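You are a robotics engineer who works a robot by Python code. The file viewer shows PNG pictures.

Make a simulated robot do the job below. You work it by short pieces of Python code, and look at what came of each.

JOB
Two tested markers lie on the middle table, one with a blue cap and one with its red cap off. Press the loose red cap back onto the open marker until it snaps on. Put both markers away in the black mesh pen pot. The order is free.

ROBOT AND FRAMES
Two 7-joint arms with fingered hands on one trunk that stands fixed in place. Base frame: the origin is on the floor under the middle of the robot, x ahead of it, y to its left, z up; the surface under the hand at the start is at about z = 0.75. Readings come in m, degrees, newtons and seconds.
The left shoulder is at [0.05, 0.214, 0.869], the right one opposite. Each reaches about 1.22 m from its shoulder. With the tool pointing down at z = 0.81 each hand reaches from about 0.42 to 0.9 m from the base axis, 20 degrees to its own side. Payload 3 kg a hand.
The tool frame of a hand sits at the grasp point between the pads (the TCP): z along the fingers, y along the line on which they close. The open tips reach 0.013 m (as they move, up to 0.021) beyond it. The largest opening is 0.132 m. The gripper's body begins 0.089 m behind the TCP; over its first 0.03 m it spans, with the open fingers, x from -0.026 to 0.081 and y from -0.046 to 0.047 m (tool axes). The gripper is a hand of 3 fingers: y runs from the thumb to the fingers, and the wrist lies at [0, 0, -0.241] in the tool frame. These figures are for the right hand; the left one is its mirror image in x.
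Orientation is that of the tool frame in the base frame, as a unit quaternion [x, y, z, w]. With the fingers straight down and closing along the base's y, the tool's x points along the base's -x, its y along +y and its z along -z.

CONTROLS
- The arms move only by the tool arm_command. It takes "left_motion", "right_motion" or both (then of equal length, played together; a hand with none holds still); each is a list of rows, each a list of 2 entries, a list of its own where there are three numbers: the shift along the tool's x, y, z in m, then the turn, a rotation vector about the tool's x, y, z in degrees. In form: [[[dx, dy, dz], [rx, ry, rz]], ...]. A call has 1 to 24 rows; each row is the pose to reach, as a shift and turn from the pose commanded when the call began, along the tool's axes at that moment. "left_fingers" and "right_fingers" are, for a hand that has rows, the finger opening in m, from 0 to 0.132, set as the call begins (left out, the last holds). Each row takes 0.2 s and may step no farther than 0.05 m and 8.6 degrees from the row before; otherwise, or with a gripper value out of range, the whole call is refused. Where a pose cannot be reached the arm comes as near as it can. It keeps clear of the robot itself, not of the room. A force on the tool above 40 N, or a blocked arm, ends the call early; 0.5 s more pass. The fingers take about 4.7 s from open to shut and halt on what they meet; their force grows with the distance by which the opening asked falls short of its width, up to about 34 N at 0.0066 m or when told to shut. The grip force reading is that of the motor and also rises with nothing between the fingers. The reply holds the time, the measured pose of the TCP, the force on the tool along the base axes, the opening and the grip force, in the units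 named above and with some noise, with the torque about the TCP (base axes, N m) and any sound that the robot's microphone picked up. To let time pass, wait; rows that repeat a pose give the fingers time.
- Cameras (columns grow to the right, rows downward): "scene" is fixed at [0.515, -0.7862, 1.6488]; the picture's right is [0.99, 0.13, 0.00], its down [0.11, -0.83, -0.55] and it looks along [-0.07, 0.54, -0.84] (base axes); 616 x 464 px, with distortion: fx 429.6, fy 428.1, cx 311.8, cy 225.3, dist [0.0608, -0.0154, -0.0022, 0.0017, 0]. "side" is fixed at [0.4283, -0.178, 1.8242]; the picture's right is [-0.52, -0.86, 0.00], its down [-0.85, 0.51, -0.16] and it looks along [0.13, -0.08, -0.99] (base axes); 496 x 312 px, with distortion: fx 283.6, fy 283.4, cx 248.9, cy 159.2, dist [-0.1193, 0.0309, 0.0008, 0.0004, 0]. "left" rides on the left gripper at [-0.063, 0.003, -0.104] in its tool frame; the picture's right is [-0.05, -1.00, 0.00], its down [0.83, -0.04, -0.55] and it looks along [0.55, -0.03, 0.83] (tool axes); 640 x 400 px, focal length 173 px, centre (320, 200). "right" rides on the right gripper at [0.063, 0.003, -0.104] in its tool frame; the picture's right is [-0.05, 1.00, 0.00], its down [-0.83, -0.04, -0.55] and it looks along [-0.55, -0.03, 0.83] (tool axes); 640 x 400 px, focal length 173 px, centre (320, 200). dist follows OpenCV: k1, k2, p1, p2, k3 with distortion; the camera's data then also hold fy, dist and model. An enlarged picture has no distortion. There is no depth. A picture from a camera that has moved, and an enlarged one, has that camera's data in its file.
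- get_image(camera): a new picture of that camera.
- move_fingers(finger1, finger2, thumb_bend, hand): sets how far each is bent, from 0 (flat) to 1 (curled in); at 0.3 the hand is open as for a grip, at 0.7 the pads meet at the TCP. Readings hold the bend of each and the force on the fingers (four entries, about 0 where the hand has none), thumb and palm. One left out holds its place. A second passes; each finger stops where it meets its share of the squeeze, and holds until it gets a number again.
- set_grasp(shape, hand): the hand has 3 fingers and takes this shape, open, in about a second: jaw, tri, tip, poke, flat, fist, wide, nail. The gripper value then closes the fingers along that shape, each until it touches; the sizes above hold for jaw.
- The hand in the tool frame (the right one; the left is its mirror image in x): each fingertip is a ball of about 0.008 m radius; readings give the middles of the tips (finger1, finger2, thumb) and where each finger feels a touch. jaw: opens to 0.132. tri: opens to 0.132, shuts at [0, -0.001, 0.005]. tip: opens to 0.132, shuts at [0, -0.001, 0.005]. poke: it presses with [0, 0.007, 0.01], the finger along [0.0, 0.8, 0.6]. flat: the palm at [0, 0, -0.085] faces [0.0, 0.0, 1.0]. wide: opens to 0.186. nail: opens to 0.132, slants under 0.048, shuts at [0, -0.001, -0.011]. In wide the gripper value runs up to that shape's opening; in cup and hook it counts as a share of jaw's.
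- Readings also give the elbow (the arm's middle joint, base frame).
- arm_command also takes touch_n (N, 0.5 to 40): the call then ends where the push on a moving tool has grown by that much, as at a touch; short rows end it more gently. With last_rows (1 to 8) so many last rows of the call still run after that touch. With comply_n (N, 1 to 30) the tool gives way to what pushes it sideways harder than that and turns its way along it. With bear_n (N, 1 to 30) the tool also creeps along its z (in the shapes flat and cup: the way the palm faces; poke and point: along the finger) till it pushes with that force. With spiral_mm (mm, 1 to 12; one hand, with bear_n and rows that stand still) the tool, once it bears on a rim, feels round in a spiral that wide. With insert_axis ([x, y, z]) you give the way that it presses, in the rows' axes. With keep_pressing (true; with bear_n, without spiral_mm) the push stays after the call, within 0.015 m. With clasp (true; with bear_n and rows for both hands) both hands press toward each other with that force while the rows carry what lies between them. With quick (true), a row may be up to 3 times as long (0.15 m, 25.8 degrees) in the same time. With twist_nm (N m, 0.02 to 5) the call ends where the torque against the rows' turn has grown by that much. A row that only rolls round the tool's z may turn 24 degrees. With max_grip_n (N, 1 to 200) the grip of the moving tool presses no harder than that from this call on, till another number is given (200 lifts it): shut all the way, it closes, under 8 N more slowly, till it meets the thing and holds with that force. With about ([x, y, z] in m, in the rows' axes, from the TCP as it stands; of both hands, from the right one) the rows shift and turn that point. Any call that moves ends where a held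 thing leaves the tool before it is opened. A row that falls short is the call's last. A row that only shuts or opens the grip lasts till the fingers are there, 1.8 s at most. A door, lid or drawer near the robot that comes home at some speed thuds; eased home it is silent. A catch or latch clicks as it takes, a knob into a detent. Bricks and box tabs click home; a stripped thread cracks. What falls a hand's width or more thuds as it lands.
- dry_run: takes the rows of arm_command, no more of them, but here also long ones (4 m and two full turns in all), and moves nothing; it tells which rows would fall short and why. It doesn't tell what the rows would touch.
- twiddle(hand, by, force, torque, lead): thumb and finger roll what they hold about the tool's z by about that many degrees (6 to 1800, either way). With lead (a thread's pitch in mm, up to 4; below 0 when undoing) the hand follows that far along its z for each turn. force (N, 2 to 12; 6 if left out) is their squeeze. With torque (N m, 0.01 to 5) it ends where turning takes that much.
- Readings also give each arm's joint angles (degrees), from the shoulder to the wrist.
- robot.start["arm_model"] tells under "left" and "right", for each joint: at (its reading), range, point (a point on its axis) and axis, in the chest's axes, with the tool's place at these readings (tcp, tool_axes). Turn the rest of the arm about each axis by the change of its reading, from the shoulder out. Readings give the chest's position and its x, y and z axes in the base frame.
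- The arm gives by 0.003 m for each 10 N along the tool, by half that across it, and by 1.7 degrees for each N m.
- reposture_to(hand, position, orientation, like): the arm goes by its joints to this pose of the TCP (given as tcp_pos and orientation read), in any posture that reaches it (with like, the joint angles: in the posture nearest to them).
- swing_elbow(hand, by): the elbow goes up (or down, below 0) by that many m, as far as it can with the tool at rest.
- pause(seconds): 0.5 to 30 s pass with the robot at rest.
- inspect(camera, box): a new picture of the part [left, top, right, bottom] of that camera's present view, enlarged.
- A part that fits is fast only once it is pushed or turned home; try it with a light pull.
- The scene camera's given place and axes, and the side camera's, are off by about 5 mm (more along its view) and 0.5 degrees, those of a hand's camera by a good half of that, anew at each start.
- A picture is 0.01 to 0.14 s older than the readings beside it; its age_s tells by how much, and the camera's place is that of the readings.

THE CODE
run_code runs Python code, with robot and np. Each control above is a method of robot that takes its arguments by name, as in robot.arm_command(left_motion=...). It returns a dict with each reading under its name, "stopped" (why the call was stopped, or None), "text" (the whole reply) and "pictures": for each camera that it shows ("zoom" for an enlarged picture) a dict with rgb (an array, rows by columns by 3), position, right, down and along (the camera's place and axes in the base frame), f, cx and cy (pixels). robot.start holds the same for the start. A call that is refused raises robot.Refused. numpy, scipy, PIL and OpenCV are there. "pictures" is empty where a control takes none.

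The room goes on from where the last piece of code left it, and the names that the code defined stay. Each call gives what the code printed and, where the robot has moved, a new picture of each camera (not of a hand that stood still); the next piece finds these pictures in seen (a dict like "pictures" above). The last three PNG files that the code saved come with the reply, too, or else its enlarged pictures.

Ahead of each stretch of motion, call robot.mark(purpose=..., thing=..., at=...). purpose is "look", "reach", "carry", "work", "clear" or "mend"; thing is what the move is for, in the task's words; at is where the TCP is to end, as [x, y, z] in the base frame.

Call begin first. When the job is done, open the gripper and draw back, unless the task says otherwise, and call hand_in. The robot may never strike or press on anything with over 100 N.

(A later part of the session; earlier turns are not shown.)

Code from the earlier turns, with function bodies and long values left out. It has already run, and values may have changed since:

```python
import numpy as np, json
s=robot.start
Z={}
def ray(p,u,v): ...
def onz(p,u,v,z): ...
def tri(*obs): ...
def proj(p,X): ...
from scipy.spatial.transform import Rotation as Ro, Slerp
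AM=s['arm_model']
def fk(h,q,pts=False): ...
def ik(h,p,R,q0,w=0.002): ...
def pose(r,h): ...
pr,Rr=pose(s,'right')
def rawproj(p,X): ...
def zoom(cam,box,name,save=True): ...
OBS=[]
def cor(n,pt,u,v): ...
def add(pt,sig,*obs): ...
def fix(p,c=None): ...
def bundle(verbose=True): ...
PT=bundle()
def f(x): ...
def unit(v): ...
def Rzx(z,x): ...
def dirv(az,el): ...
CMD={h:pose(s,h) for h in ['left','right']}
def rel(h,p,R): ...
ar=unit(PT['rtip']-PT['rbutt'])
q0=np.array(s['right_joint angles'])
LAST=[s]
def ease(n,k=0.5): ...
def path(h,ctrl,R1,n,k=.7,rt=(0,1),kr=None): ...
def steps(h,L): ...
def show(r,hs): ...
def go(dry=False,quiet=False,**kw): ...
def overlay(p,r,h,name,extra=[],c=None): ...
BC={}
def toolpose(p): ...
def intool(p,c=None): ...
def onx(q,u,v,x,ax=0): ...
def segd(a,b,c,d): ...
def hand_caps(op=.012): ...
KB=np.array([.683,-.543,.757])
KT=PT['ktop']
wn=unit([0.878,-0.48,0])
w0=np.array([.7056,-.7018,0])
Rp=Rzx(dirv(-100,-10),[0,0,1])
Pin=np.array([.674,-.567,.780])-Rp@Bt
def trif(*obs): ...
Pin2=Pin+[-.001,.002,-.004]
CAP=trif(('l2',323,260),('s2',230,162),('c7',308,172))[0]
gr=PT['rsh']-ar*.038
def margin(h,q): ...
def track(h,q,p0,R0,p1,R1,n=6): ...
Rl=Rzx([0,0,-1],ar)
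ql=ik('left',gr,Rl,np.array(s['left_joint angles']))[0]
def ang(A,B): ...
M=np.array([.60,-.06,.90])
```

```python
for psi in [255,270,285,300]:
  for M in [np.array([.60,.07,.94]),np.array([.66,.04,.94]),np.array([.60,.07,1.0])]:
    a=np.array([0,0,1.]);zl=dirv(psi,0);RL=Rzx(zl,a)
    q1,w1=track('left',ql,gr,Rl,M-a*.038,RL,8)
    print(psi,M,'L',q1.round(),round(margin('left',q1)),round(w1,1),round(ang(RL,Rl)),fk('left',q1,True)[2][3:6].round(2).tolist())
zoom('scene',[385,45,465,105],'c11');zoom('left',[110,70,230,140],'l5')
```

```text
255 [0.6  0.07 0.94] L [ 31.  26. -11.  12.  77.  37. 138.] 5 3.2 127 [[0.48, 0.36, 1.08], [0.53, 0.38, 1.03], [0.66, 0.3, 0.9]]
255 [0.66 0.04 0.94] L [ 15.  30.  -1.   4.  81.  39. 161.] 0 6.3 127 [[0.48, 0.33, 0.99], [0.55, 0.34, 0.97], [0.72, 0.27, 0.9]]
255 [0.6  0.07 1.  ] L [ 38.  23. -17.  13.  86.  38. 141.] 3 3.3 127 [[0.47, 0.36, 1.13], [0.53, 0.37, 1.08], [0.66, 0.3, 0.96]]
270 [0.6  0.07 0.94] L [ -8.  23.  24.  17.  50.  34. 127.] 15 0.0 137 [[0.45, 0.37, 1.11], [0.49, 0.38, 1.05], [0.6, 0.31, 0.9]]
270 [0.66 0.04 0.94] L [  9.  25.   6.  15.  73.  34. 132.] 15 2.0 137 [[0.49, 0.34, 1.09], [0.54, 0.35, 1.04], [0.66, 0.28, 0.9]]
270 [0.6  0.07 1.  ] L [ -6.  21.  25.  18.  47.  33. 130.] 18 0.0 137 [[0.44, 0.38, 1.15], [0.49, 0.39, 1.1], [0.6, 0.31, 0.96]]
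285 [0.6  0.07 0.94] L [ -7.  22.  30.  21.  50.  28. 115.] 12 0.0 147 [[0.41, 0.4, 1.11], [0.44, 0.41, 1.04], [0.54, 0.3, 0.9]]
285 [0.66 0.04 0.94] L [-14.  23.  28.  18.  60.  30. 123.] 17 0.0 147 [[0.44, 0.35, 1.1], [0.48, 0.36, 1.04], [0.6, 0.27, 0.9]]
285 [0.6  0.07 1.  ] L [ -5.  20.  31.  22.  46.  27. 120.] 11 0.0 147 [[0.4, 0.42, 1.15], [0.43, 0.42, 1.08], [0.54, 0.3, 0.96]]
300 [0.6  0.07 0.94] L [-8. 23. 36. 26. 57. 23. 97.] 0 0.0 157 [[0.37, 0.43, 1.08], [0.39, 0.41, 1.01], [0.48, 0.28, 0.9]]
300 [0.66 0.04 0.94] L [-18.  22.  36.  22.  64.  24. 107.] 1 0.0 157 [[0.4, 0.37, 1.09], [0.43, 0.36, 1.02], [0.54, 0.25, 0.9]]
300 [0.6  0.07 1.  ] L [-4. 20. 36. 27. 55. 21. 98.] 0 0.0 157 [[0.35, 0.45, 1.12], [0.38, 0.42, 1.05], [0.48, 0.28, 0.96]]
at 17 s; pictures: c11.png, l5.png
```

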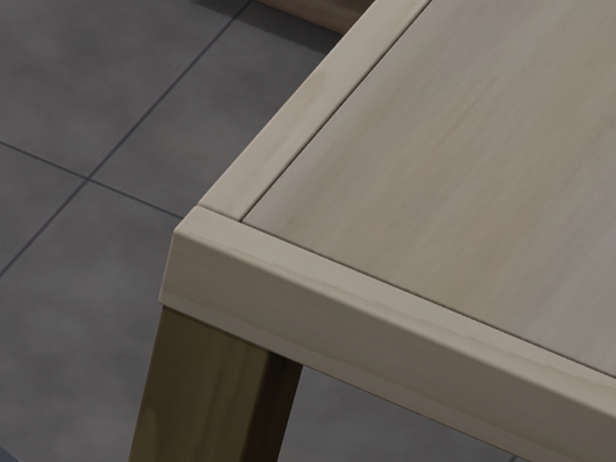

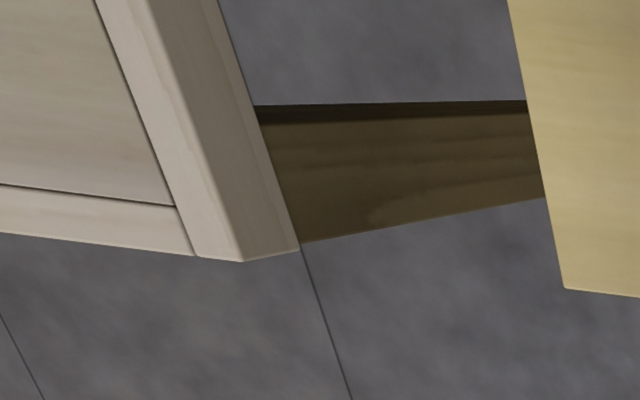

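```python
print(trif(('c11',241,221),('l5',175,206)))
Rc=Rzx([0,0,-1],dirv(180,0))
c0=CMD['right'][0];W=np.array([.575,-.30,.90])
LR=path('right',[c0+[.012,.025,.11],c0+[-.03,.14,.12],W],Rc,24,k=.6,rt=(.1,1),kr=.4)
gl=gr.copy();gl[2]=.805
LL=path('left',[gl+[-.02,0,.16],gl],Rl,24,k=.8)
for (p_,R_),(pl_,_) in zip(LR,LL):
    C=[(p_+R_@a,p_+R_@b,rr) for a,b,rr in hand_caps(.03)]
    w=p_-R_[:,2]*.241
    print(p_,round(min(segd(a,b,KB,KT)-rr-.007 for a,b,rr in C),3),round((w0-w)@wn,3),w,round(segd(w,w,pl_,pl_+[0,0,.3]),3))
go(dry=True,right=LR,left=LL)
```

```text
(array([0.6974, 0.355 , 0.7802]), array([0.0003, 0.0003]))
[ 0.6728 -0.5742  0.881 ] 0.002 0.166 [ 0.714  -0.3405  0.9229] 0.421
[ 0.6734 -0.5719  0.8889] 0.007 0.167 [ 0.7146 -0.3381  0.9308] 0.412
[ 0.6739 -0.5686  0.8979] 0.012 0.168 [ 0.7151 -0.3349  0.9398] 0.401
[ 0.6742 -0.5642  0.9076] 0.018 0.162 [ 0.7224 -0.3337  0.9585] 0.39
[ 0.674  -0.5586  0.9175] 0.026 0.155 [ 0.731  -0.3332  0.9809] 0.381
[ 0.6732 -0.5516  0.9273] 0.035 0.148 [ 0.7385 -0.3328  1.0042] 0.374
[ 0.6718 -0.5432  0.9365] 0.045 0.143 [ 0.7446 -0.3323  1.0276] 0.37
[ 0.6697 -0.5333  0.9448] 0.054 0.14 [ 0.7488 -0.3318  1.0507] 0.368
[ 0.6668 -0.5218  0.9519] 0.064 0.138 [ 0.751  -0.3311  1.0729] 0.367
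[ 0.663  -0.509   0.9576] 0.075 0.139 [ 0.7507 -0.3304  1.0936] 0.364
[ 0.6585 -0.4948  0.9617] 0.087 0.141 [ 0.748  -0.3294  1.1124] 0.361
[ 0.6532 -0.4794  0.964 ] 0.1 0.147 [ 0.7428 -0.3282  1.1289] 0.357
[ 0.6472 -0.4631  0.9646] 0.106 0.154 [ 0.735  -0.3267  1.1428] 0.352
[ 0.6407 -0.4461  0.9633] 0.111 0.164 [ 0.7249 -0.3249  1.1539] 0.347
[ 0.6336 -0.4285  0.9604] 0.118 0.176 [ 0.7127 -0.3227  1.162 ] 0.341
[ 0.6262 -0.4108  0.9559] 0.127 0.189 [ 0.6987 -0.3202  1.1672] 0.336
[ 0.6186 -0.3932  0.9501] 0.137 0.204 [ 0.6832 -0.3174  1.1696] 0.332
[ 0.611  -0.3761  0.9433] 0.145 0.22 [ 0.6668 -0.3144  1.1694] 0.328
[ 0.6035 -0.3597  0.9356] 0.154 0.236 [ 0.6499 -0.3112  1.1671] 0.325
[ 0.5964 -0.3444  0.9277] 0.164 0.253 [ 0.633  -0.3081  1.1631] 0.324
[ 0.5898 -0.3305  0.9197] 0.174 0.268 [ 0.6166 -0.3052  1.1579] 0.324
[ 0.5839 -0.3183  0.9122] 0.183 0.283 [ 0.6011 -0.3027  1.1521] 0.324
[ 0.5789 -0.308   0.9055] 0.19 0.296 [ 0.5871 -0.3009  1.1462] 0.326
[ 0.575 -0.3    0.9  ] 0.196 0.307 [ 0.575 -0.3    1.141] 0.328
{'left': array([0.02 , 0.226]), 'right': array([0.02 , 6.001])}
every row is in reach
left fingertips at the last pose, as now bent (base frame): [[0.708, 0.074, 0.801], [0.687, 0.085, 0.801], [0.629, -0.053, 0.802]]
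right fingertips at the last pose, as now bent (base frame): [[0.564, -0.278, 0.895], [0.588, -0.278, 0.895], [0.576, -0.325, 0.895]]
at 17 s; pictures: scene, side
```

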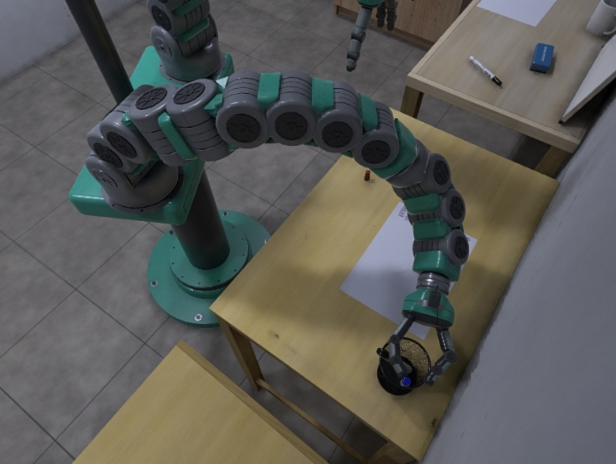

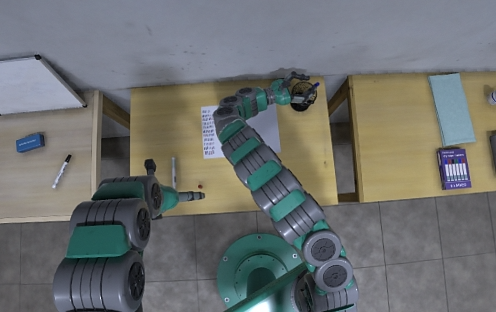

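```python
robot.mark(purpose='reach',thing='open marker',at=[float(a) for a in gr])
r=go(right=LR,left=LL,left_fingers=0.027)
p=zoom('left',[215,112,425,270],'l6',False)
overlay(p,r,'left','l6',[PT['rtip']-ar*t for t in np.linspace(0,.134,15)])
p=zoom('scene',[360,320,450,410],'c12')
p=zoom('side',[278,72,330,120],'s8')
```

```text
left off aim mm [-0.8397  0.4412  0.7   ] deg [0.0271 0.1113 0.1211]
right off aim mm [ 1.5 -0.4  0.7] deg [ 0.1146 -0.     -0.2292]
t 22.2 stopped None
left_tcp_pos: [0.6617, 0.0142, 0.8057]
left_orientation: [0.236, 0.972, 0.0, -0.001]
left_contact_force: [0.0, 0.4, -0.5]
left_wrist_torque: [-0.01, 0.0, 0.01]
left_opening: 0.0282
left_gripper_force: 0.1
left_shape: jaw
left_bend: [0.62, 0.62, 0.61]
left_finger forces: [0.1, 0.0, 0.0, 0.0, 0.1, 0.0]
left_fingertips: [[-0.0113, 0.0206, 0.0053], [0.0119, 0.021, 0.0043], [-0.0004, -0.022, 0.0033]]
left_joint angles: [-23.4, 16.4, 4.8, 18.2, -7.3, 19.3, 82.9]
left_elbow: [0.4824, 0.0815, 1.2548]
right_tcp_pos: [0.5765, -0.3004, 0.9007]
right_orientation: [0.002, 1.0, 0.001, 0.0]
right_contact_force: [-0.4, 0.7, 1.0]
right_wrist_torque: [0.0, -0.02, 0.02]
right_opening: 0.0296
right_gripper_force: 0.0
right_shape: jaw
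right_bend: [0.61, 0.61, 0.61]
right_finger forces: [0.1, 0.0, 0.1, 0.0, 0.1, 0.0]
right_fingertips: [[0.0121, 0.0226, 0.0051], [-0.012, 0.023, 0.0043], [0.0002, -0.024, 0.0039]]
right_joint angles: [2.0, 8.9, 8.8, 24.1, -18.5, 19.0, -89.6]
right_elbow: [0.3845, -0.3013, 1.3498]
left joints allow a turn about the tool's z of: [250.0, -90.0]
right joints allow a turn about the tool's z of: [290.0, -90.0]
at 22 s; pictures: scene, right, left, side, l6.png, c12.png, s8.png
```

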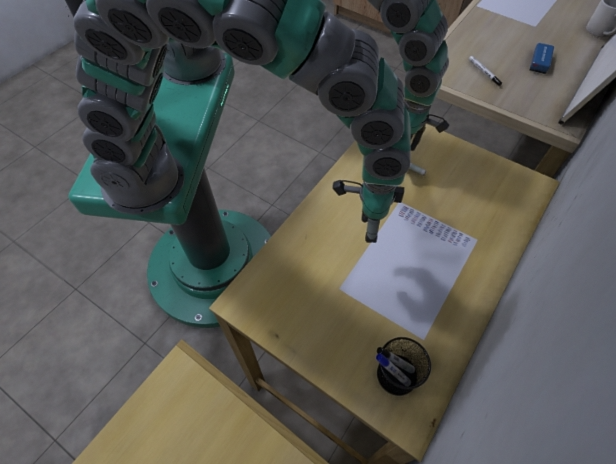

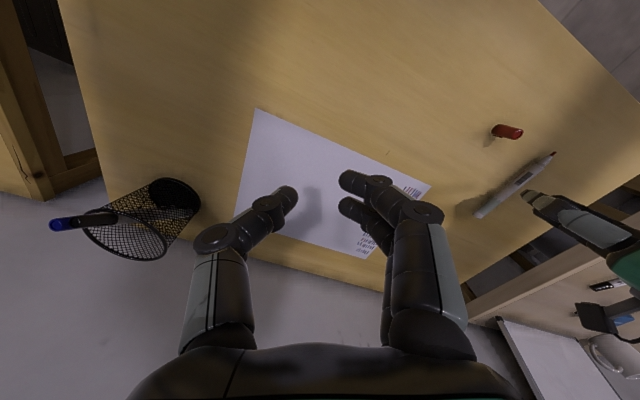

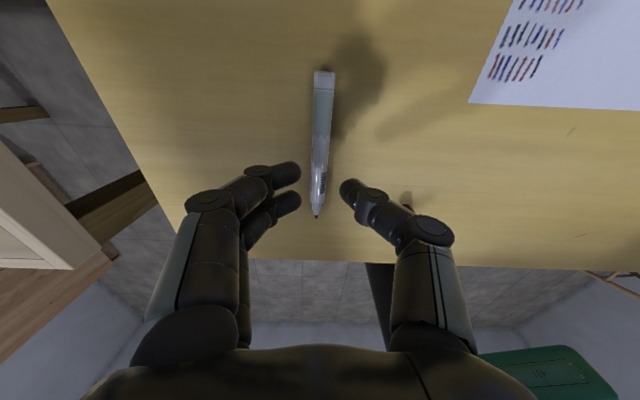

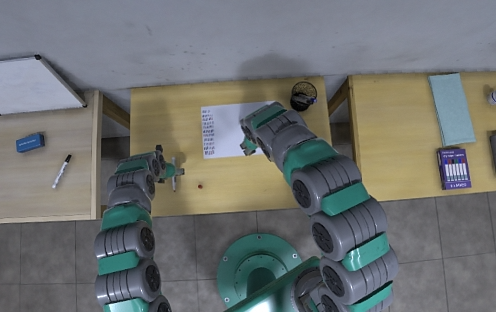

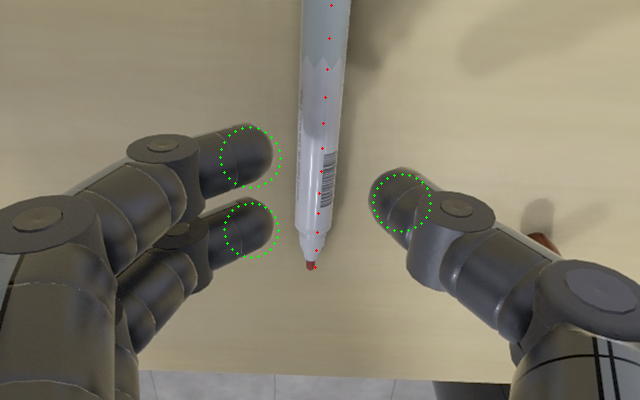

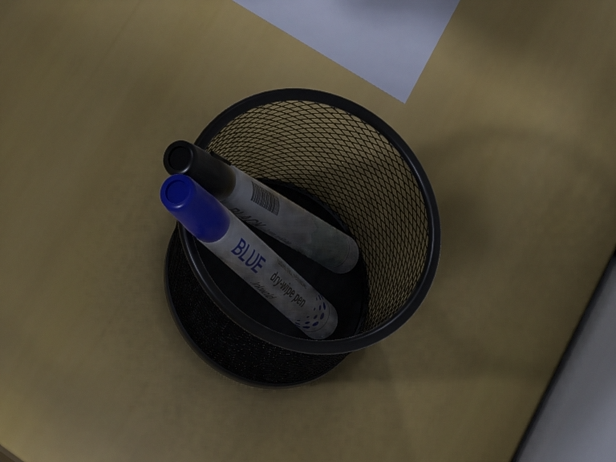

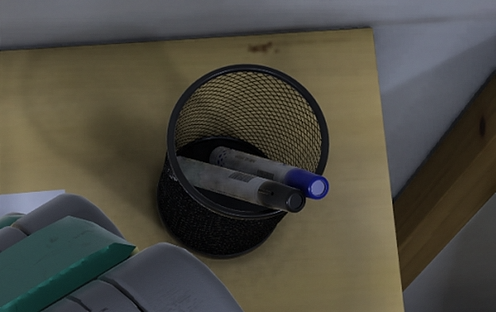

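```python
g1=gr.copy();g1[2]=.760
r=go(left=path('left',[g1],Rl,9,k=0),touch_n=2.5)
```

```text
left off aim mm [ 0.4603 -0.3588  5.6   ] deg [ 0.    0.   -0.24]
t 24.8 stopped stopped in row 9 (left hand): the force on the tool changed by as much as was asked; the commanded pose now lies on the row's line, as far along as the tool got
left_tcp_pos: [0.663, 0.0134, 0.7656]
left_orientation: [0.239, 0.971, 0.0, 0.0]
left_contact_force: [0.1, 0.2, 2.5]
left_wrist_torque: [0.01, 0.0, 0.02]
left_opening: 0.0258
left_gripper_force: 0.0
left_shape: jaw
left_bend: [0.62, 0.62, 0.62]
left_finger forces: [0.5, 0.4, 0.0, 0.0, 1.2, 0.0]
left_fingertips: [[-0.0113, 0.0206, 0.0053], [0.0119, 0.021, 0.0043], [-0.0004, -0.022, 0.0033]]
left_touch: [[-0.0116, 0.0216, 0.0156], [0.0111, 0.0212, 0.0152], [-0.0003, -0.0247, 0.015]]
left_joint angles: [-23.1, 17.5, 4.7, 18.6, -7.1, 17.7, 82.2]
left_elbow: [0.4934, 0.0742, 1.2251]
left joints allow a turn about the tool's z of: [250.0, -90.0]
stopped in row 9 (left hand): the force on the tool changed by as much as was asked; the commanded pose now lies on the row's line, as far along as the tool got
at 25 s; pictures: scene, left, side
```

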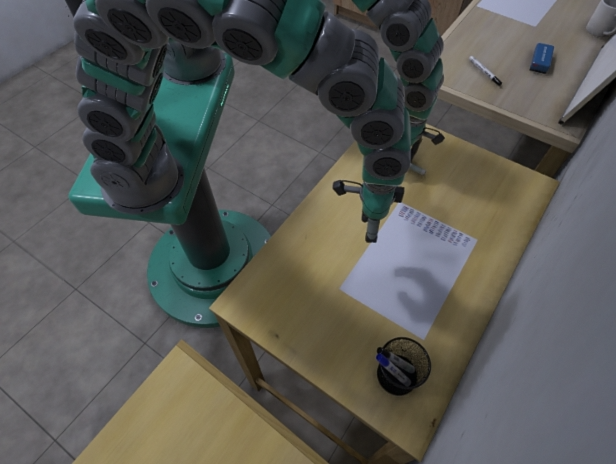

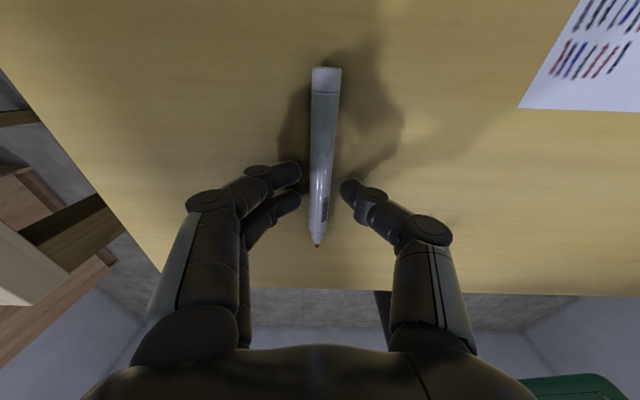

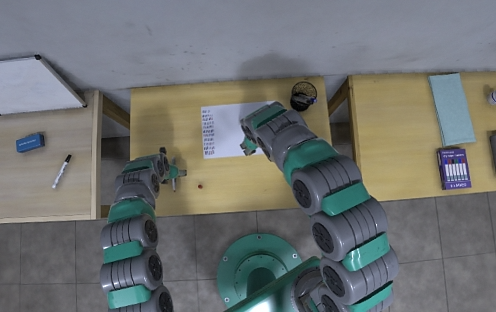

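```python
CMD['left']=(np.r_[gr[:2],.7654],Rl)
r=go(left=[CMD['left']],left_fingers=0.0,max_grip_n=200)
p=zoom('left',[215,122,425,282],'l7',False)
overlay(p,r,'left','l7',[PT['rtip']-ar*t for t in np.linspace(0,.134,15)])
p=zoom('right',[460,110,600,230],'r9')
```

```text
left off aim mm [ 0.4603 -0.3588  0.    ] deg [-0.1113  0.0272 -0.24  ]
t 26.1 stopped None
left_tcp_pos: [0.663, 0.0134, 0.7654]
left_orientation: [0.239, 0.971, -0.001, 0.0]
left_contact_force: [0.4, 1.1, 2.5]
left_mean force: [-0.55, -0.62, 2.78]
left_wrist_torque: [0.01, 0.02, -0.03]
left_opening: 0.0091
left_gripper_force: 34.0
left_shape: jaw
left_bend: [0.67, 0.67, 0.68]
left_finger forces: [16.7, 16.6, 0.0, 0.1, 32.8, 0.1]
left_fingertips: [[-0.012, 0.0128, 0.0052], [0.0131, 0.0129, 0.0052], [0.0004, -0.0128, 0.0028]]
left_touch: [[-0.0118, 0.0075, 0.0055], [0.0106, 0.008, 0.0062], [-0.0006, -0.0063, 0.0049]]
left_joint angles: [-23.1, 17.5, 4.7, 18.6, -7.1, 17.7, 82.2]
left_elbow: [0.4934, 0.0742, 1.2251]
left joints allow a turn about the tool's z of: [250.0, -90.0]
at 26 s; pictures: scene, left, side, l7.png, r9.png
```

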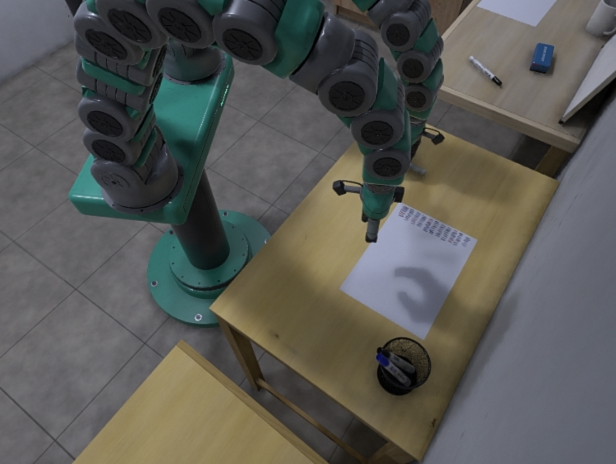

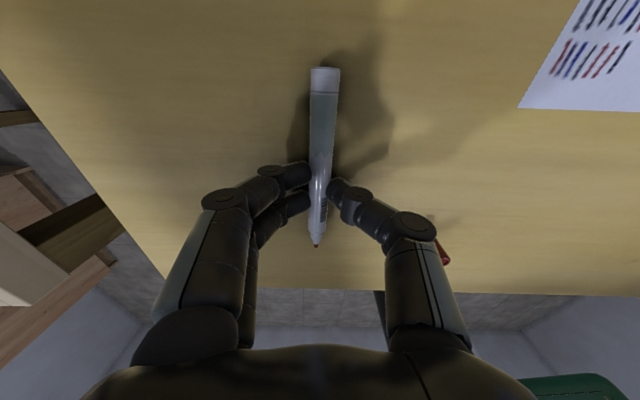

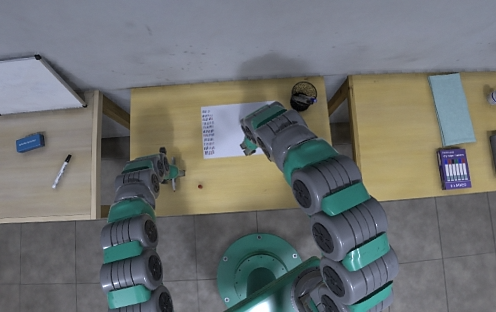

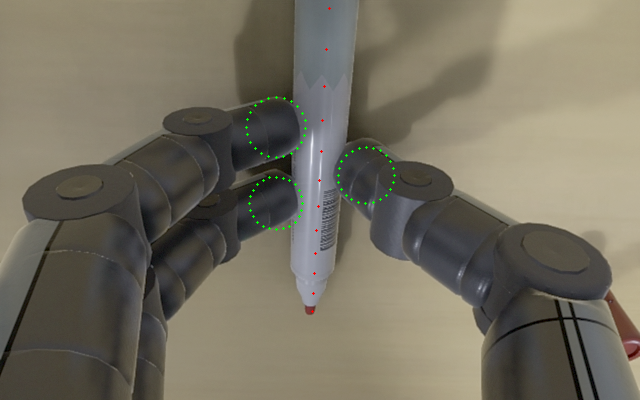

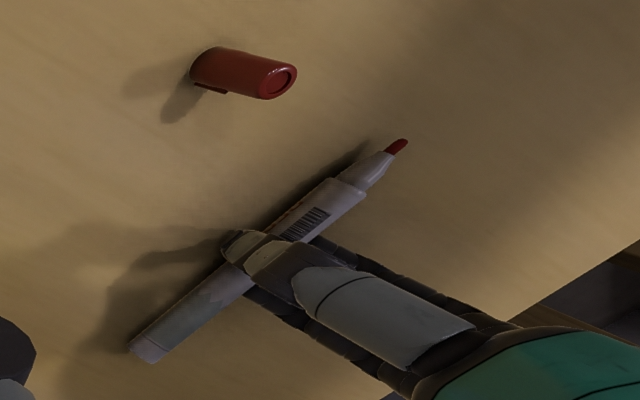

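```python
robot.mark(purpose='reach',thing='loose red cap',at=[float(CAP[0]),float(CAP[1]),0.774])
r=robot.set_grasp(shape='tri',hand='right');show(r,['right'])
```

```text
t 27.0 stopped None
right_tcp_pos: [0.5766, -0.3005, 0.9008]
right_orientation: [0.001, 1.0, 0.002, 0.0]
right_contact_force: [0.1, -0.2, 0.1]
right_wrist_torque: [-0.02, 0.0, 0.01]
right_opening: 0.1318
right_gripper_force: 0.1
right_shape: tri
right_bend: [0.31, 0.31, 0.32]
right_finger forces: [0.0, 0.1, 0.1, 0.1, 0.1, 0.0]
right_fingertips: [[0.0113, 0.0736, 0.0062], [-0.0128, 0.0723, 0.0057], [-0.0003, -0.0745, 0.005]]
right_joint angles: [2.0, 8.9, 8.8, 24.1, -18.6, 19.1, -89.7]
right_elbow: [0.3845, -0.3013, 1.3498]
at 27 s; pictures: scene, right, side
```

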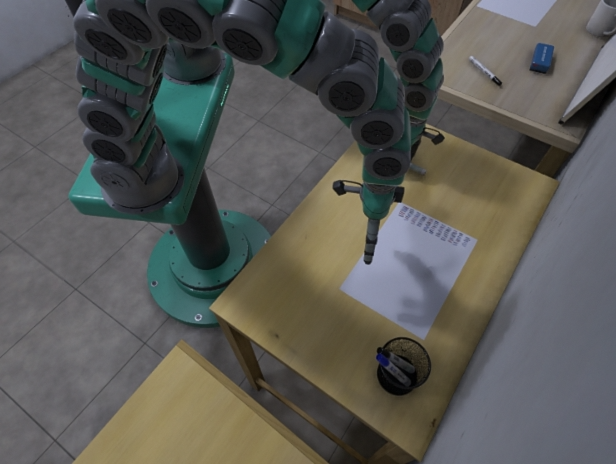

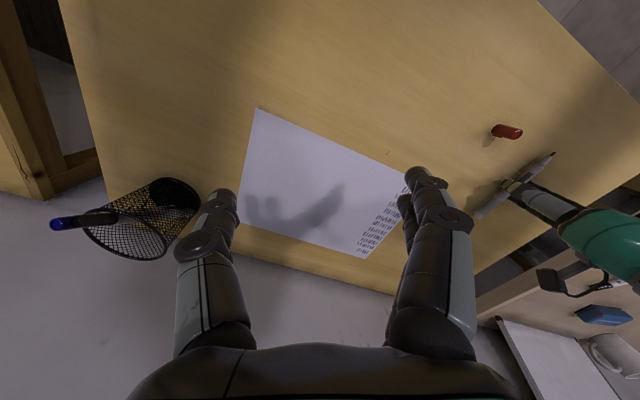

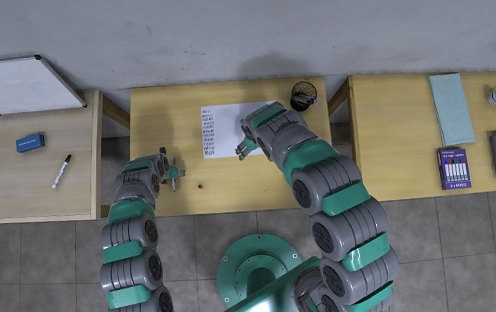

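```python
RL=Rzx(dirv(272,0),[0,0,1]);PL=np.array([.61,.08,.915])
c0=CMD['left'][0]
LL=path('left',[c0+[0,0,.10],PL+[.02,-.02,0.0],PL],RL,24,k=.6,rt=(.08,1),kr=.4)
gc=np.r_[CAP[:2],.815]
LR=path('right',[W+[0,.08,0],gc+[0,-.05,.06],gc],Rc,24,k=.8)
for (pl_,Rl_),(p_,R_) in zip(LL,LR):
    wl=pl_-Rl_[:,2]*.241
    print(pl_,wl,'butt',pl_+Rl_@[-.073,0,.006],'cam',(pl_+Rl_@[-.081,0,-.104])[2].round(3),p_,round(segd(pl_,wl,p_,p_+[0,0,.3]),3))
go(dry=True,right=LR,left=LL)
```

```text
[0.6625 0.0138 0.7713] [0.6625 0.0138 1.0123] butt [ 0.7273 -0.0198  0.7653] cam 0.875 [ 0.575 -0.297  0.9  ] 0.323
[0.6623 0.014  0.7786] [0.6623 0.014  1.0196] butt [ 0.7271 -0.0196  0.7726] cam 0.883 [ 0.575  -0.2921  0.8999] 0.318
[0.662  0.0145 0.7873] [0.6669 0.0177 1.0282] butt [ 0.7274 -0.0178  0.7804] cam 0.89 [ 0.575  -0.2854  0.8997] 0.314
[0.6614 0.0154 0.7969] [0.6809 0.0289 1.0367] butt [ 0.7282 -0.0131  0.787 ] cam 0.896 [ 0.575  -0.2769  0.8993] 0.312
[0.6605 0.0167 0.8072] [0.6947 0.0422 1.0443] butt [ 0.7283 -0.0076  0.7939] cam 0.901 [ 0.5749 -0.2668  0.8987] 0.306
[0.6592 0.0184 0.8179] [0.7079 0.0576 1.0506] butt [ 0.7276 -0.0015  0.8007] cam 0.906 [ 0.5749 -0.2551  0.8976] 0.297
[0.6575 0.0207 0.8287] [0.7199 0.0751 1.0551] butt [0.7258 0.0051 0.8073] cam 0.909 [ 0.5748 -0.2421  0.8962] 0.284
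[0.6555 0.0236 0.8395] [0.7302 0.0944 1.0574] butt [0.723  0.0122 0.8134] cam 0.911 [ 0.5748 -0.2279  0.8942] 0.27
[0.653  0.0269 0.8499] [0.7383 0.1151 1.0574] butt [0.719  0.0195 0.819 ] cam 0.911 [ 0.5747 -0.2128  0.8916] 0.256
[0.6502 0.0307 0.8599] [0.7439 0.1368 1.0549] butt [0.7139 0.0271 0.8239] cam 0.91 [ 0.5746 -0.197   0.8884] 0.242
[0.6471 0.0349 0.8692] [0.7466 0.1591 1.0501] butt [0.7078 0.0345 0.8281] cam 0.907 [ 0.5744 -0.181   0.8845] 0.228
[0.6438 0.0394 0.8777] [0.7464 0.1815 1.0431] butt [0.7007 0.0417 0.8317] cam 0.903 [ 0.5743 -0.1649  0.88  ] 0.216
[0.6402 0.044  0.8853] [0.7431 0.2032 1.0341] butt [0.6928 0.0484 0.8345] cam 0.897 [ 0.5742 -0.1491  0.8749] 0.204
[0.6366 0.0487 0.892 ] [0.737  0.224  1.0236] butt [0.6843 0.0546 0.8368] cam 0.891 [ 0.5741 -0.1339  0.8692] 0.193
[0.633  0.0534 0.8978] [0.7281 0.2432 1.0118] butt [0.6754 0.0601 0.8385] cam 0.884 [ 0.574  -0.1196  0.8631] 0.183
[0.6294 0.0578 0.9026] [0.7169 0.2605 0.9993] butt [0.6664 0.0647 0.8397] cam 0.877 [ 0.5739 -0.1065  0.8567] 0.173
[0.6259 0.0621 0.9064] [0.7037 0.2757 0.9864] butt [0.6574 0.0685 0.8406] cam 0.87 [ 0.5738 -0.0946  0.85  ] 0.165
[0.6227 0.0659 0.9094] [0.6892 0.2885 0.9736] butt [0.6487 0.0714 0.8411] cam 0.863 [ 0.5738 -0.0842  0.8433] 0.158
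[0.6197 0.0694 0.9116] [0.6737 0.299  0.9613] butt [0.6404 0.0734 0.8415] cam 0.857 [ 0.5737 -0.0752  0.8369] 0.152
[0.6171 0.0725 0.9132] [0.658  0.3071 0.9497] butt [0.6327 0.0747 0.8416] cam 0.851 [ 0.5737 -0.0678  0.8308] 0.147
[0.6147 0.075  0.9141] [0.6424 0.3131 0.9392] butt [0.6258 0.0753 0.8417] cam 0.845 [ 0.5737 -0.0619  0.8253] 0.143
[0.6128 0.0771 0.9147] [0.6275 0.3172 0.9298] butt [0.6197 0.0753 0.8418] cam 0.841 [ 0.5736 -0.0573  0.8207] 0.14
[0.6112 0.0788 0.9149] [0.6138 0.3197 0.9217] butt [0.6145 0.0748 0.8419] cam 0.837 [ 0.5736 -0.0542  0.8172] 0.138
[0.61  0.08  0.915] [0.6016 0.3209 0.915 ] butt [0.6102 0.074  0.842 ] cam 0.834 [ 0.5736 -0.0523  0.815 ] 0.137
{'left': array([0.011, 7.503]), 'right': array([0.017, 0.   ])}
every row is in reach
left fingertips at the last pose, as now bent (base frame): [[0.598, 0.075, 0.901], [0.598, 0.075, 0.925], [0.623, 0.078, 0.913]]
right fingertips at the last pose, as now bent (base frame): [[0.564, 0.02, 0.81], [0.588, 0.02, 0.81], [0.575, -0.128, 0.811]]
at 27 s; pictures: scene, side
```

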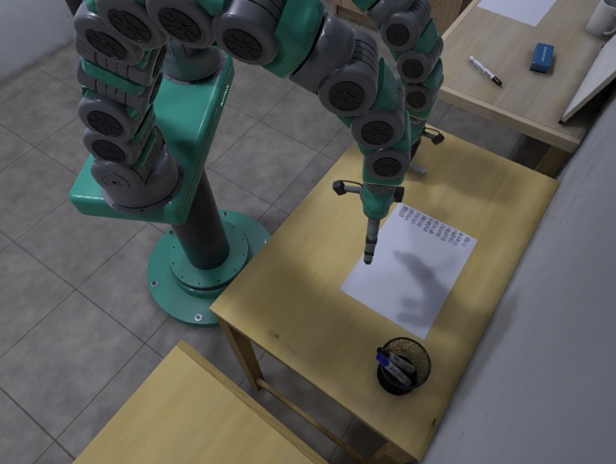

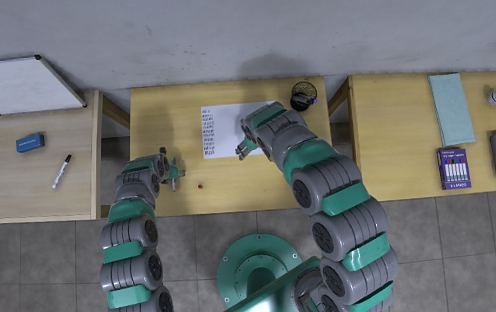

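```python
robot.mark(purpose='carry',thing='open marker',at=[float(a) for a in PL])
r=go(right=LR,left=LL,right_fingers=0.024)
p=zoom('right',[255,140,385,230],'r10',False)
overlay(p,r,'right','r10',[CAP,CAP-[0,0,.031]])
p=zoom('left',[215,122,425,282],'l8')
```

```text
left off aim mm [ 0.5  0.7 -1. ] deg [ 0.1166 -0.1126 -0.1667]
right off aim mm [ 1.4548 -0.7362  1.8   ] deg [ 0.1146 -0.     -0.1146]
t 32.3 stopped None
left_tcp_pos: [0.6105, 0.0807, 0.914]
left_orientation: [0.508, -0.493, 0.508, 0.491]
left_contact_force: [0.1, 0.4, 0.0]
left_wrist_torque: [0.01, 0.01, 0.01]
left_opening: 0.0089
left_gripper_force: 33.3
left_shape: jaw
left_bend: [0.67, 0.67, 0.68]
left_finger forces: [15.5, 15.4, 0.0, 0.0, 31.1, 0.1]
left_fingertips: [[-0.012, 0.0128, 0.0052], [0.0131, 0.0129, 0.0052], [-0.0005, -0.0124, 0.0036]]
left_touch: [[-0.0119, 0.0077, 0.0065], [0.0108, 0.0081, 0.0068], [0.0001, -0.006, 0.0048]]
left_joint angles: [-3.5, 19.3, 26.6, 20.9, 41.3, 30.6, 126.1]
left_elbow: [0.4551, 0.4141, 1.1116]
right_tcp_pos: [0.5751, -0.053, 0.8168]
right_orientation: [0.001, 1.0, 0.001, 0.0]
right_contact_force: [-0.1, 0.6, 0.3]
right_wrist_torque: [0.01, 0.01, -0.02]
right_opening: 0.0229
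right_gripper_force: 0.0
right_shape: tri
right_bend: [0.63, 0.63, 0.63]
right_finger forces: [0.0, 0.0, 0.1, 0.1, 0.0, 0.0]
right_fingertips: [[0.0128, 0.0193, 0.006], [-0.012, 0.0199, 0.005], [0.0002, -0.0213, 0.0043]]
right_joint angles: [-18.7, 12.0, 2.3, 24.8, -5.1, 14.9, -70.3]
right_elbow: [0.4269, -0.1085, 1.2979]
left joints allow a turn about the tool's z of: [300.0, -50.0]
right joints allow a turn about the tool's z of: [270.0, -120.0]
at 32 s; pictures: scene, right, left, side, r10.png, l8.png
```

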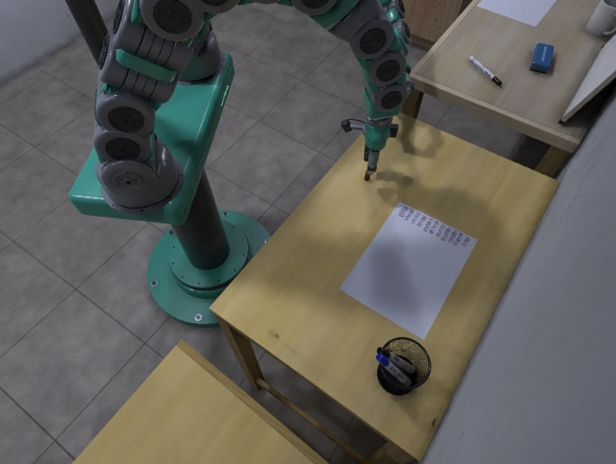

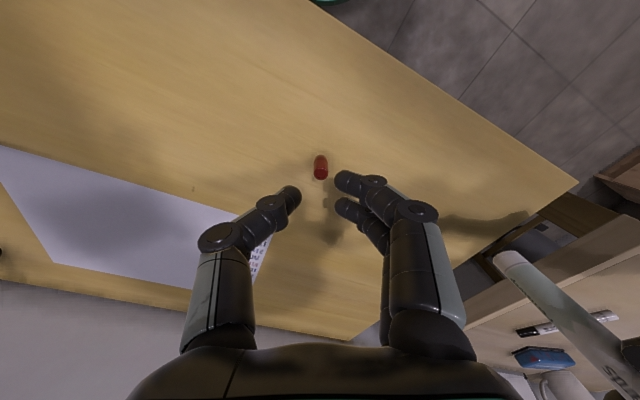

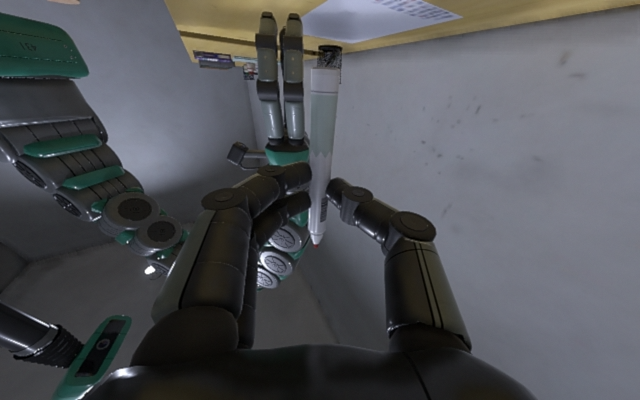

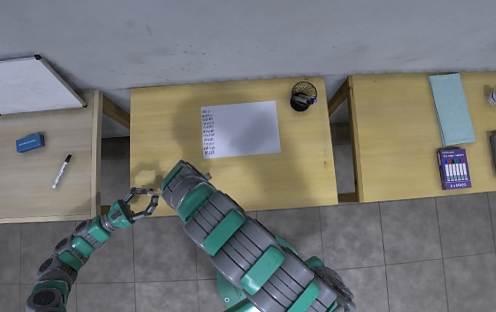

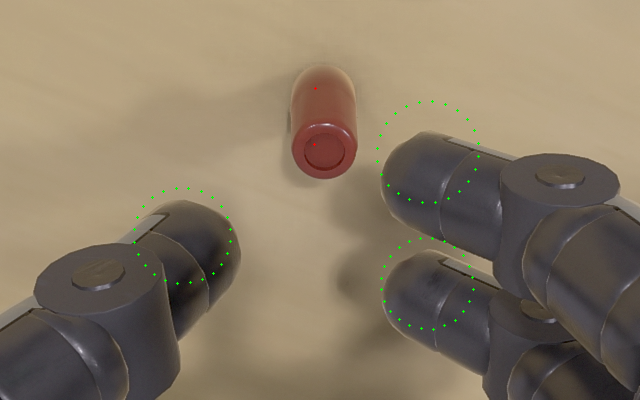

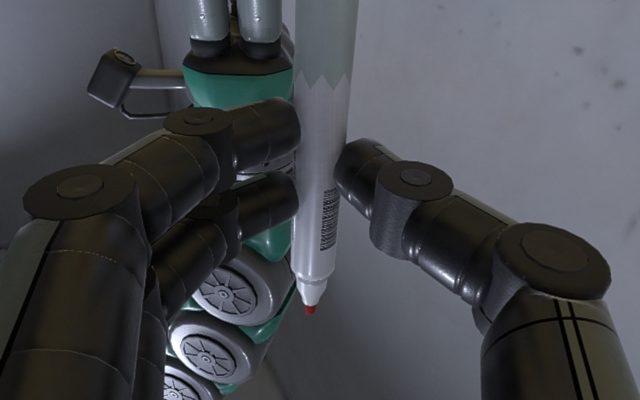

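```python
Bn=np.array([[-0.05,1,0],[-.83,-.042,-.5545],[-.554,-.027,.832]]).T
BC['right']=Ro.from_matrix(Bn).as_matrix();BC['left']=Ro.from_matrix(np.array([[-.05,-1,0],[.83,-.042,-.5545],[.554,-.027,.832]]).T).as_matrix()
q=intool(Z['r10'])
for u,v,z in [(428,180,.0055),(428,292,.0055),(193,248,.004)]: print(onx(q,u,v,z,2))
for zt in [.815,.8168]:
    print('cap top',onx(q,324,152,zt-.7814,2),'base',onx(q,323,96,zt-.7506,2))
print(toolpose(Z['r10'])[0])
p=zoom('scene',[350,155,392,187],'c13',False);overlay(p,r,'right','c13',[CAP])
p=zoom('left',[230,0,330,62],'l9',False);overlay(p,r,'right','l9',[CAP])
```

```text
[0.0082 0.0191 0.0055]
[-0.0141  0.0198  0.0055]
[-0.0021 -0.0204  0.004 ]
cap top [0.0007 0.002  0.0336] base [0.0004 0.0019 0.0644]
cap top [-0.0001  0.002   0.0354] base [-0.0003  0.0019  0.0662]
[ 0.5752 -0.0525  0.8168]
at 32 s; pictures: c13.png, l9.png
```

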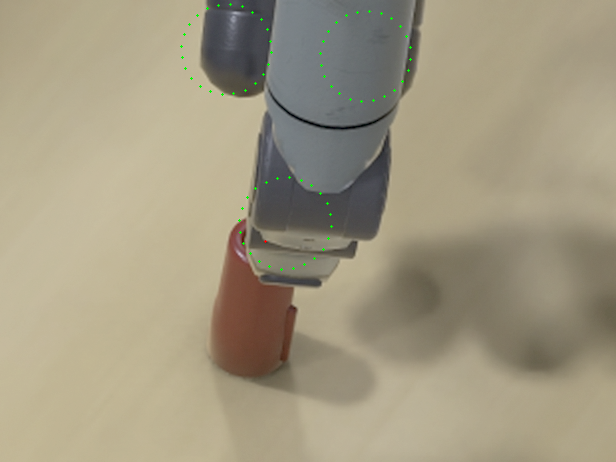

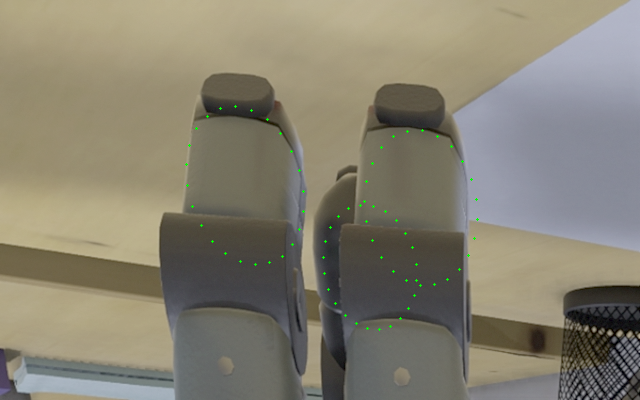

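```python
g2=gc+[-.0024,-.001,0];g2[2]=.7705
robot.mark(purpose='reach',thing='loose red cap',at=[float(a) for a in g2])
r=go(right=path('right',[g2+[0,0,.02],g2],Rc,6,k=.9))
p=zoom('right',[265,150,375,230],'r11',False)
overlay(p,r,'right','r11',[CAP,CAP-[0,0,.031]])
p=zoom('scene',[346,158,388,190],'c14',False);overlay(p,r,'right','c14',[CAP])
```

```text
right off aim mm [ 2.4548 -0.2362  0.3   ] deg [ 0.2292 -0.1146 -0.1146]
t 33.9 stopped None
right_tcp_pos: [0.5737, -0.0535, 0.7708]
right_orientation: [0.001, 1.0, 0.002, 0.001]
right_contact_force: [0.6, 0.6, 0.1]
right_wrist_torque: [0.03, 0.02, 0.04]
right_opening: 0.0229
right_gripper_force: 0.0
right_shape: tri
right_bend: [0.63, 0.63, 0.63]
right_finger forces: [0.1, 0.0, 0.0, 0.1, 0.0, 0.1]
right_fingertips: [[0.0128, 0.0193, 0.006], [-0.012, 0.0199, 0.005], [0.0002, -0.0213, 0.0043]]
right_joint angles: [-18.6, 13.4, 2.3, 25.4, -5.4, 12.7, -70.0]
right_elbow: [0.4439, -0.1043, 1.2652]
right joints allow a turn about the tool's z of: [270.0, -120.0]
at 34 s; pictures: scene, right, left, side, r11.png, c14.png
```

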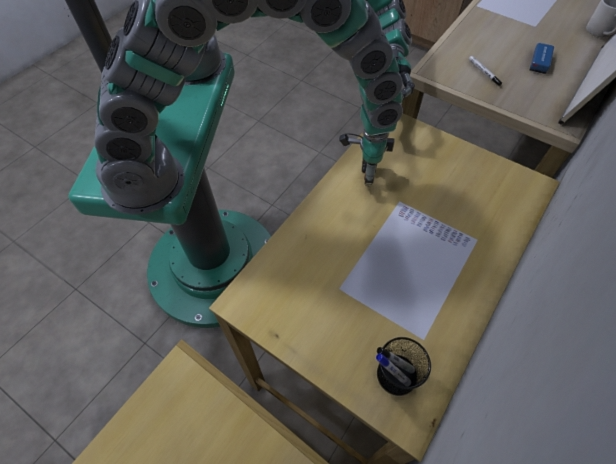

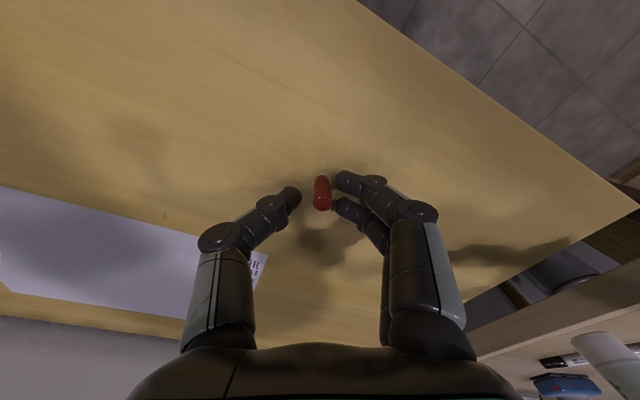

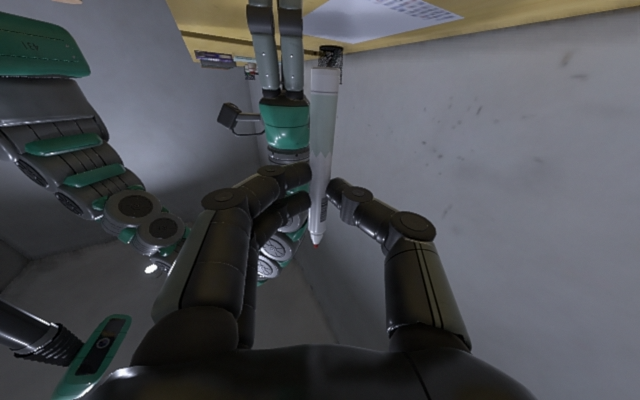

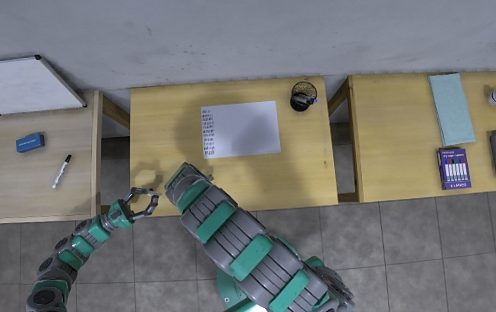

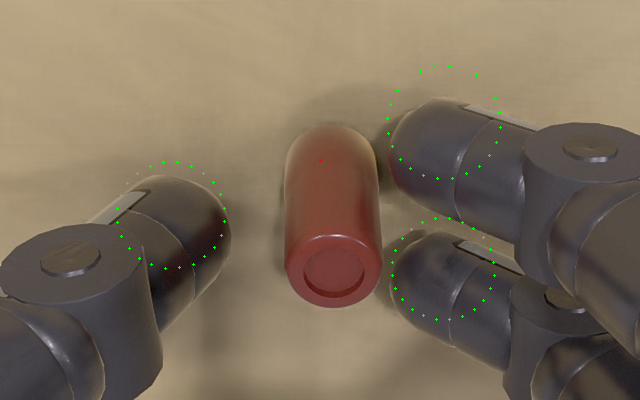

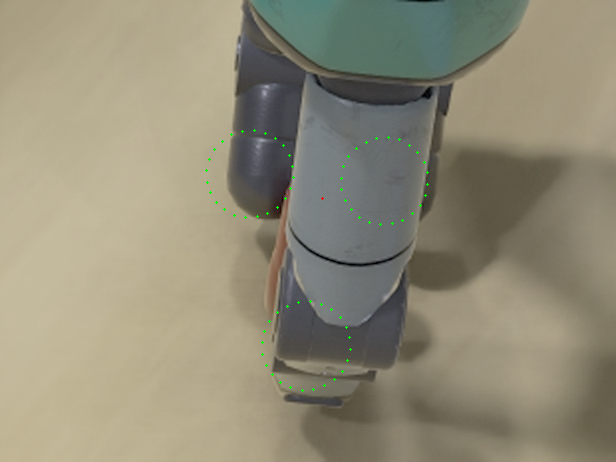

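```python
g3=g2+[-.0022,0,0]
r=go(right=[(g3,Rc)],right_fingers=0.014)
p=zoom('right',[265,150,375,230],'r12',False)
overlay(p,r,'right','r12',[CAP,CAP-[0,0,.031]])
p=zoom('scene',[346,158,388,190],'c14',False);overlay(p,r,'right','c14',[CAP])
```

```text
right off aim mm [ 2.6548 -0.0362  0.4   ] deg [ 0.2292 -0.1146 -0.1146]
t 34.6 stopped None
right_tcp_pos: [0.5717, -0.0533, 0.7709]
right_orientation: [0.001, 1.0, 0.002, 0.001]
right_contact_force: [0.0, 0.0, -0.4]
right_wrist_torque: [0.04, -0.03, -0.02]
right_opening: 0.0177
right_gripper_force: 4.0
right_shape: tri
right_bend: [0.65, 0.65, 0.65]
right_finger forces: [0.1, 0.1, 0.0, 0.0, 0.1, 0.0]
right_fingertips: [[0.0119, 0.0176, 0.0046], [-0.0123, 0.0164, 0.0041], [0.0003, -0.0159, 0.0044]]
right_joint angles: [-18.6, 13.2, 2.2, 25.6, -5.4, 12.6, -69.9]
right_elbow: [0.4448, -0.1036, 1.2672]
right joints allow a turn about the tool's z of: [270.0, -120.0]
at 35 s; pictures: scene, right, side, r12.png, c14.png
```

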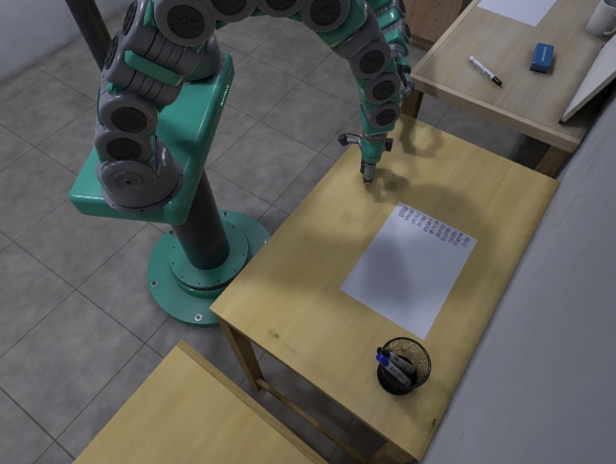

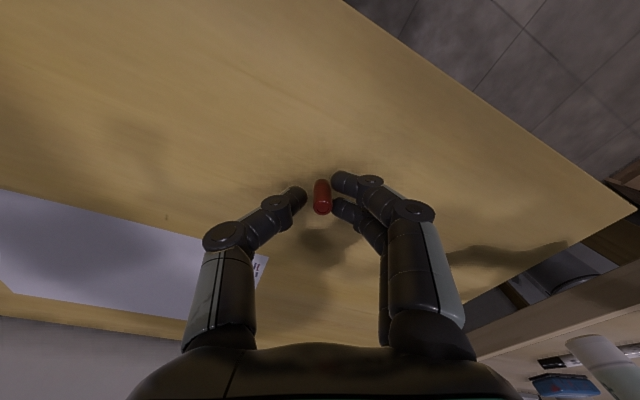

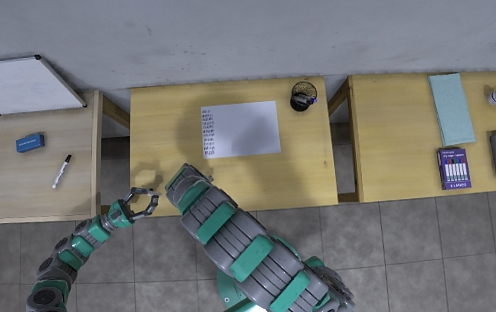

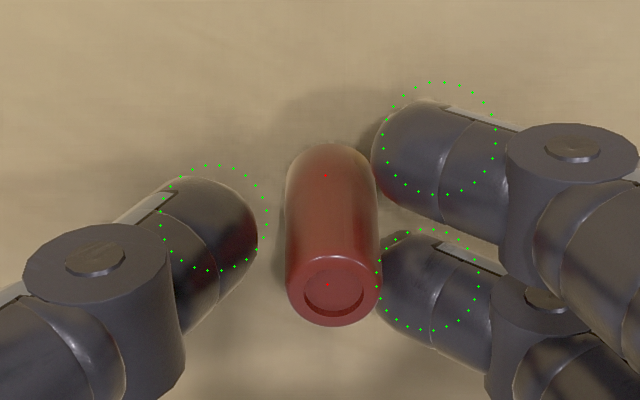

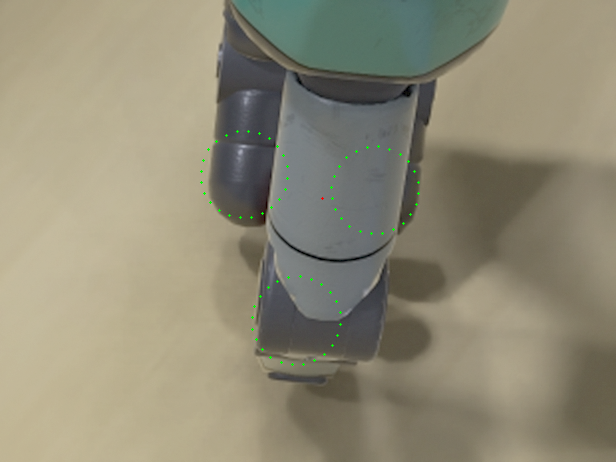

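```python
r=robot.get_image(camera='right');print(r['text'][:900])
p=zoom('right',[265,150,375,230],'r13')
p=zoom('scene',[346,158,388,190],'c15',False);overlay(p,LAST[0],'right','c15',[CAP,CAP+[.012,.0145,-.016],CAP+[-.012,.0145,-.016],CAP+[.019,.0145,-.016],CAP+[-.019,.0145,-.016]])
```

```text
taken
at 35 s; pictures: r13.png, c15.png
```

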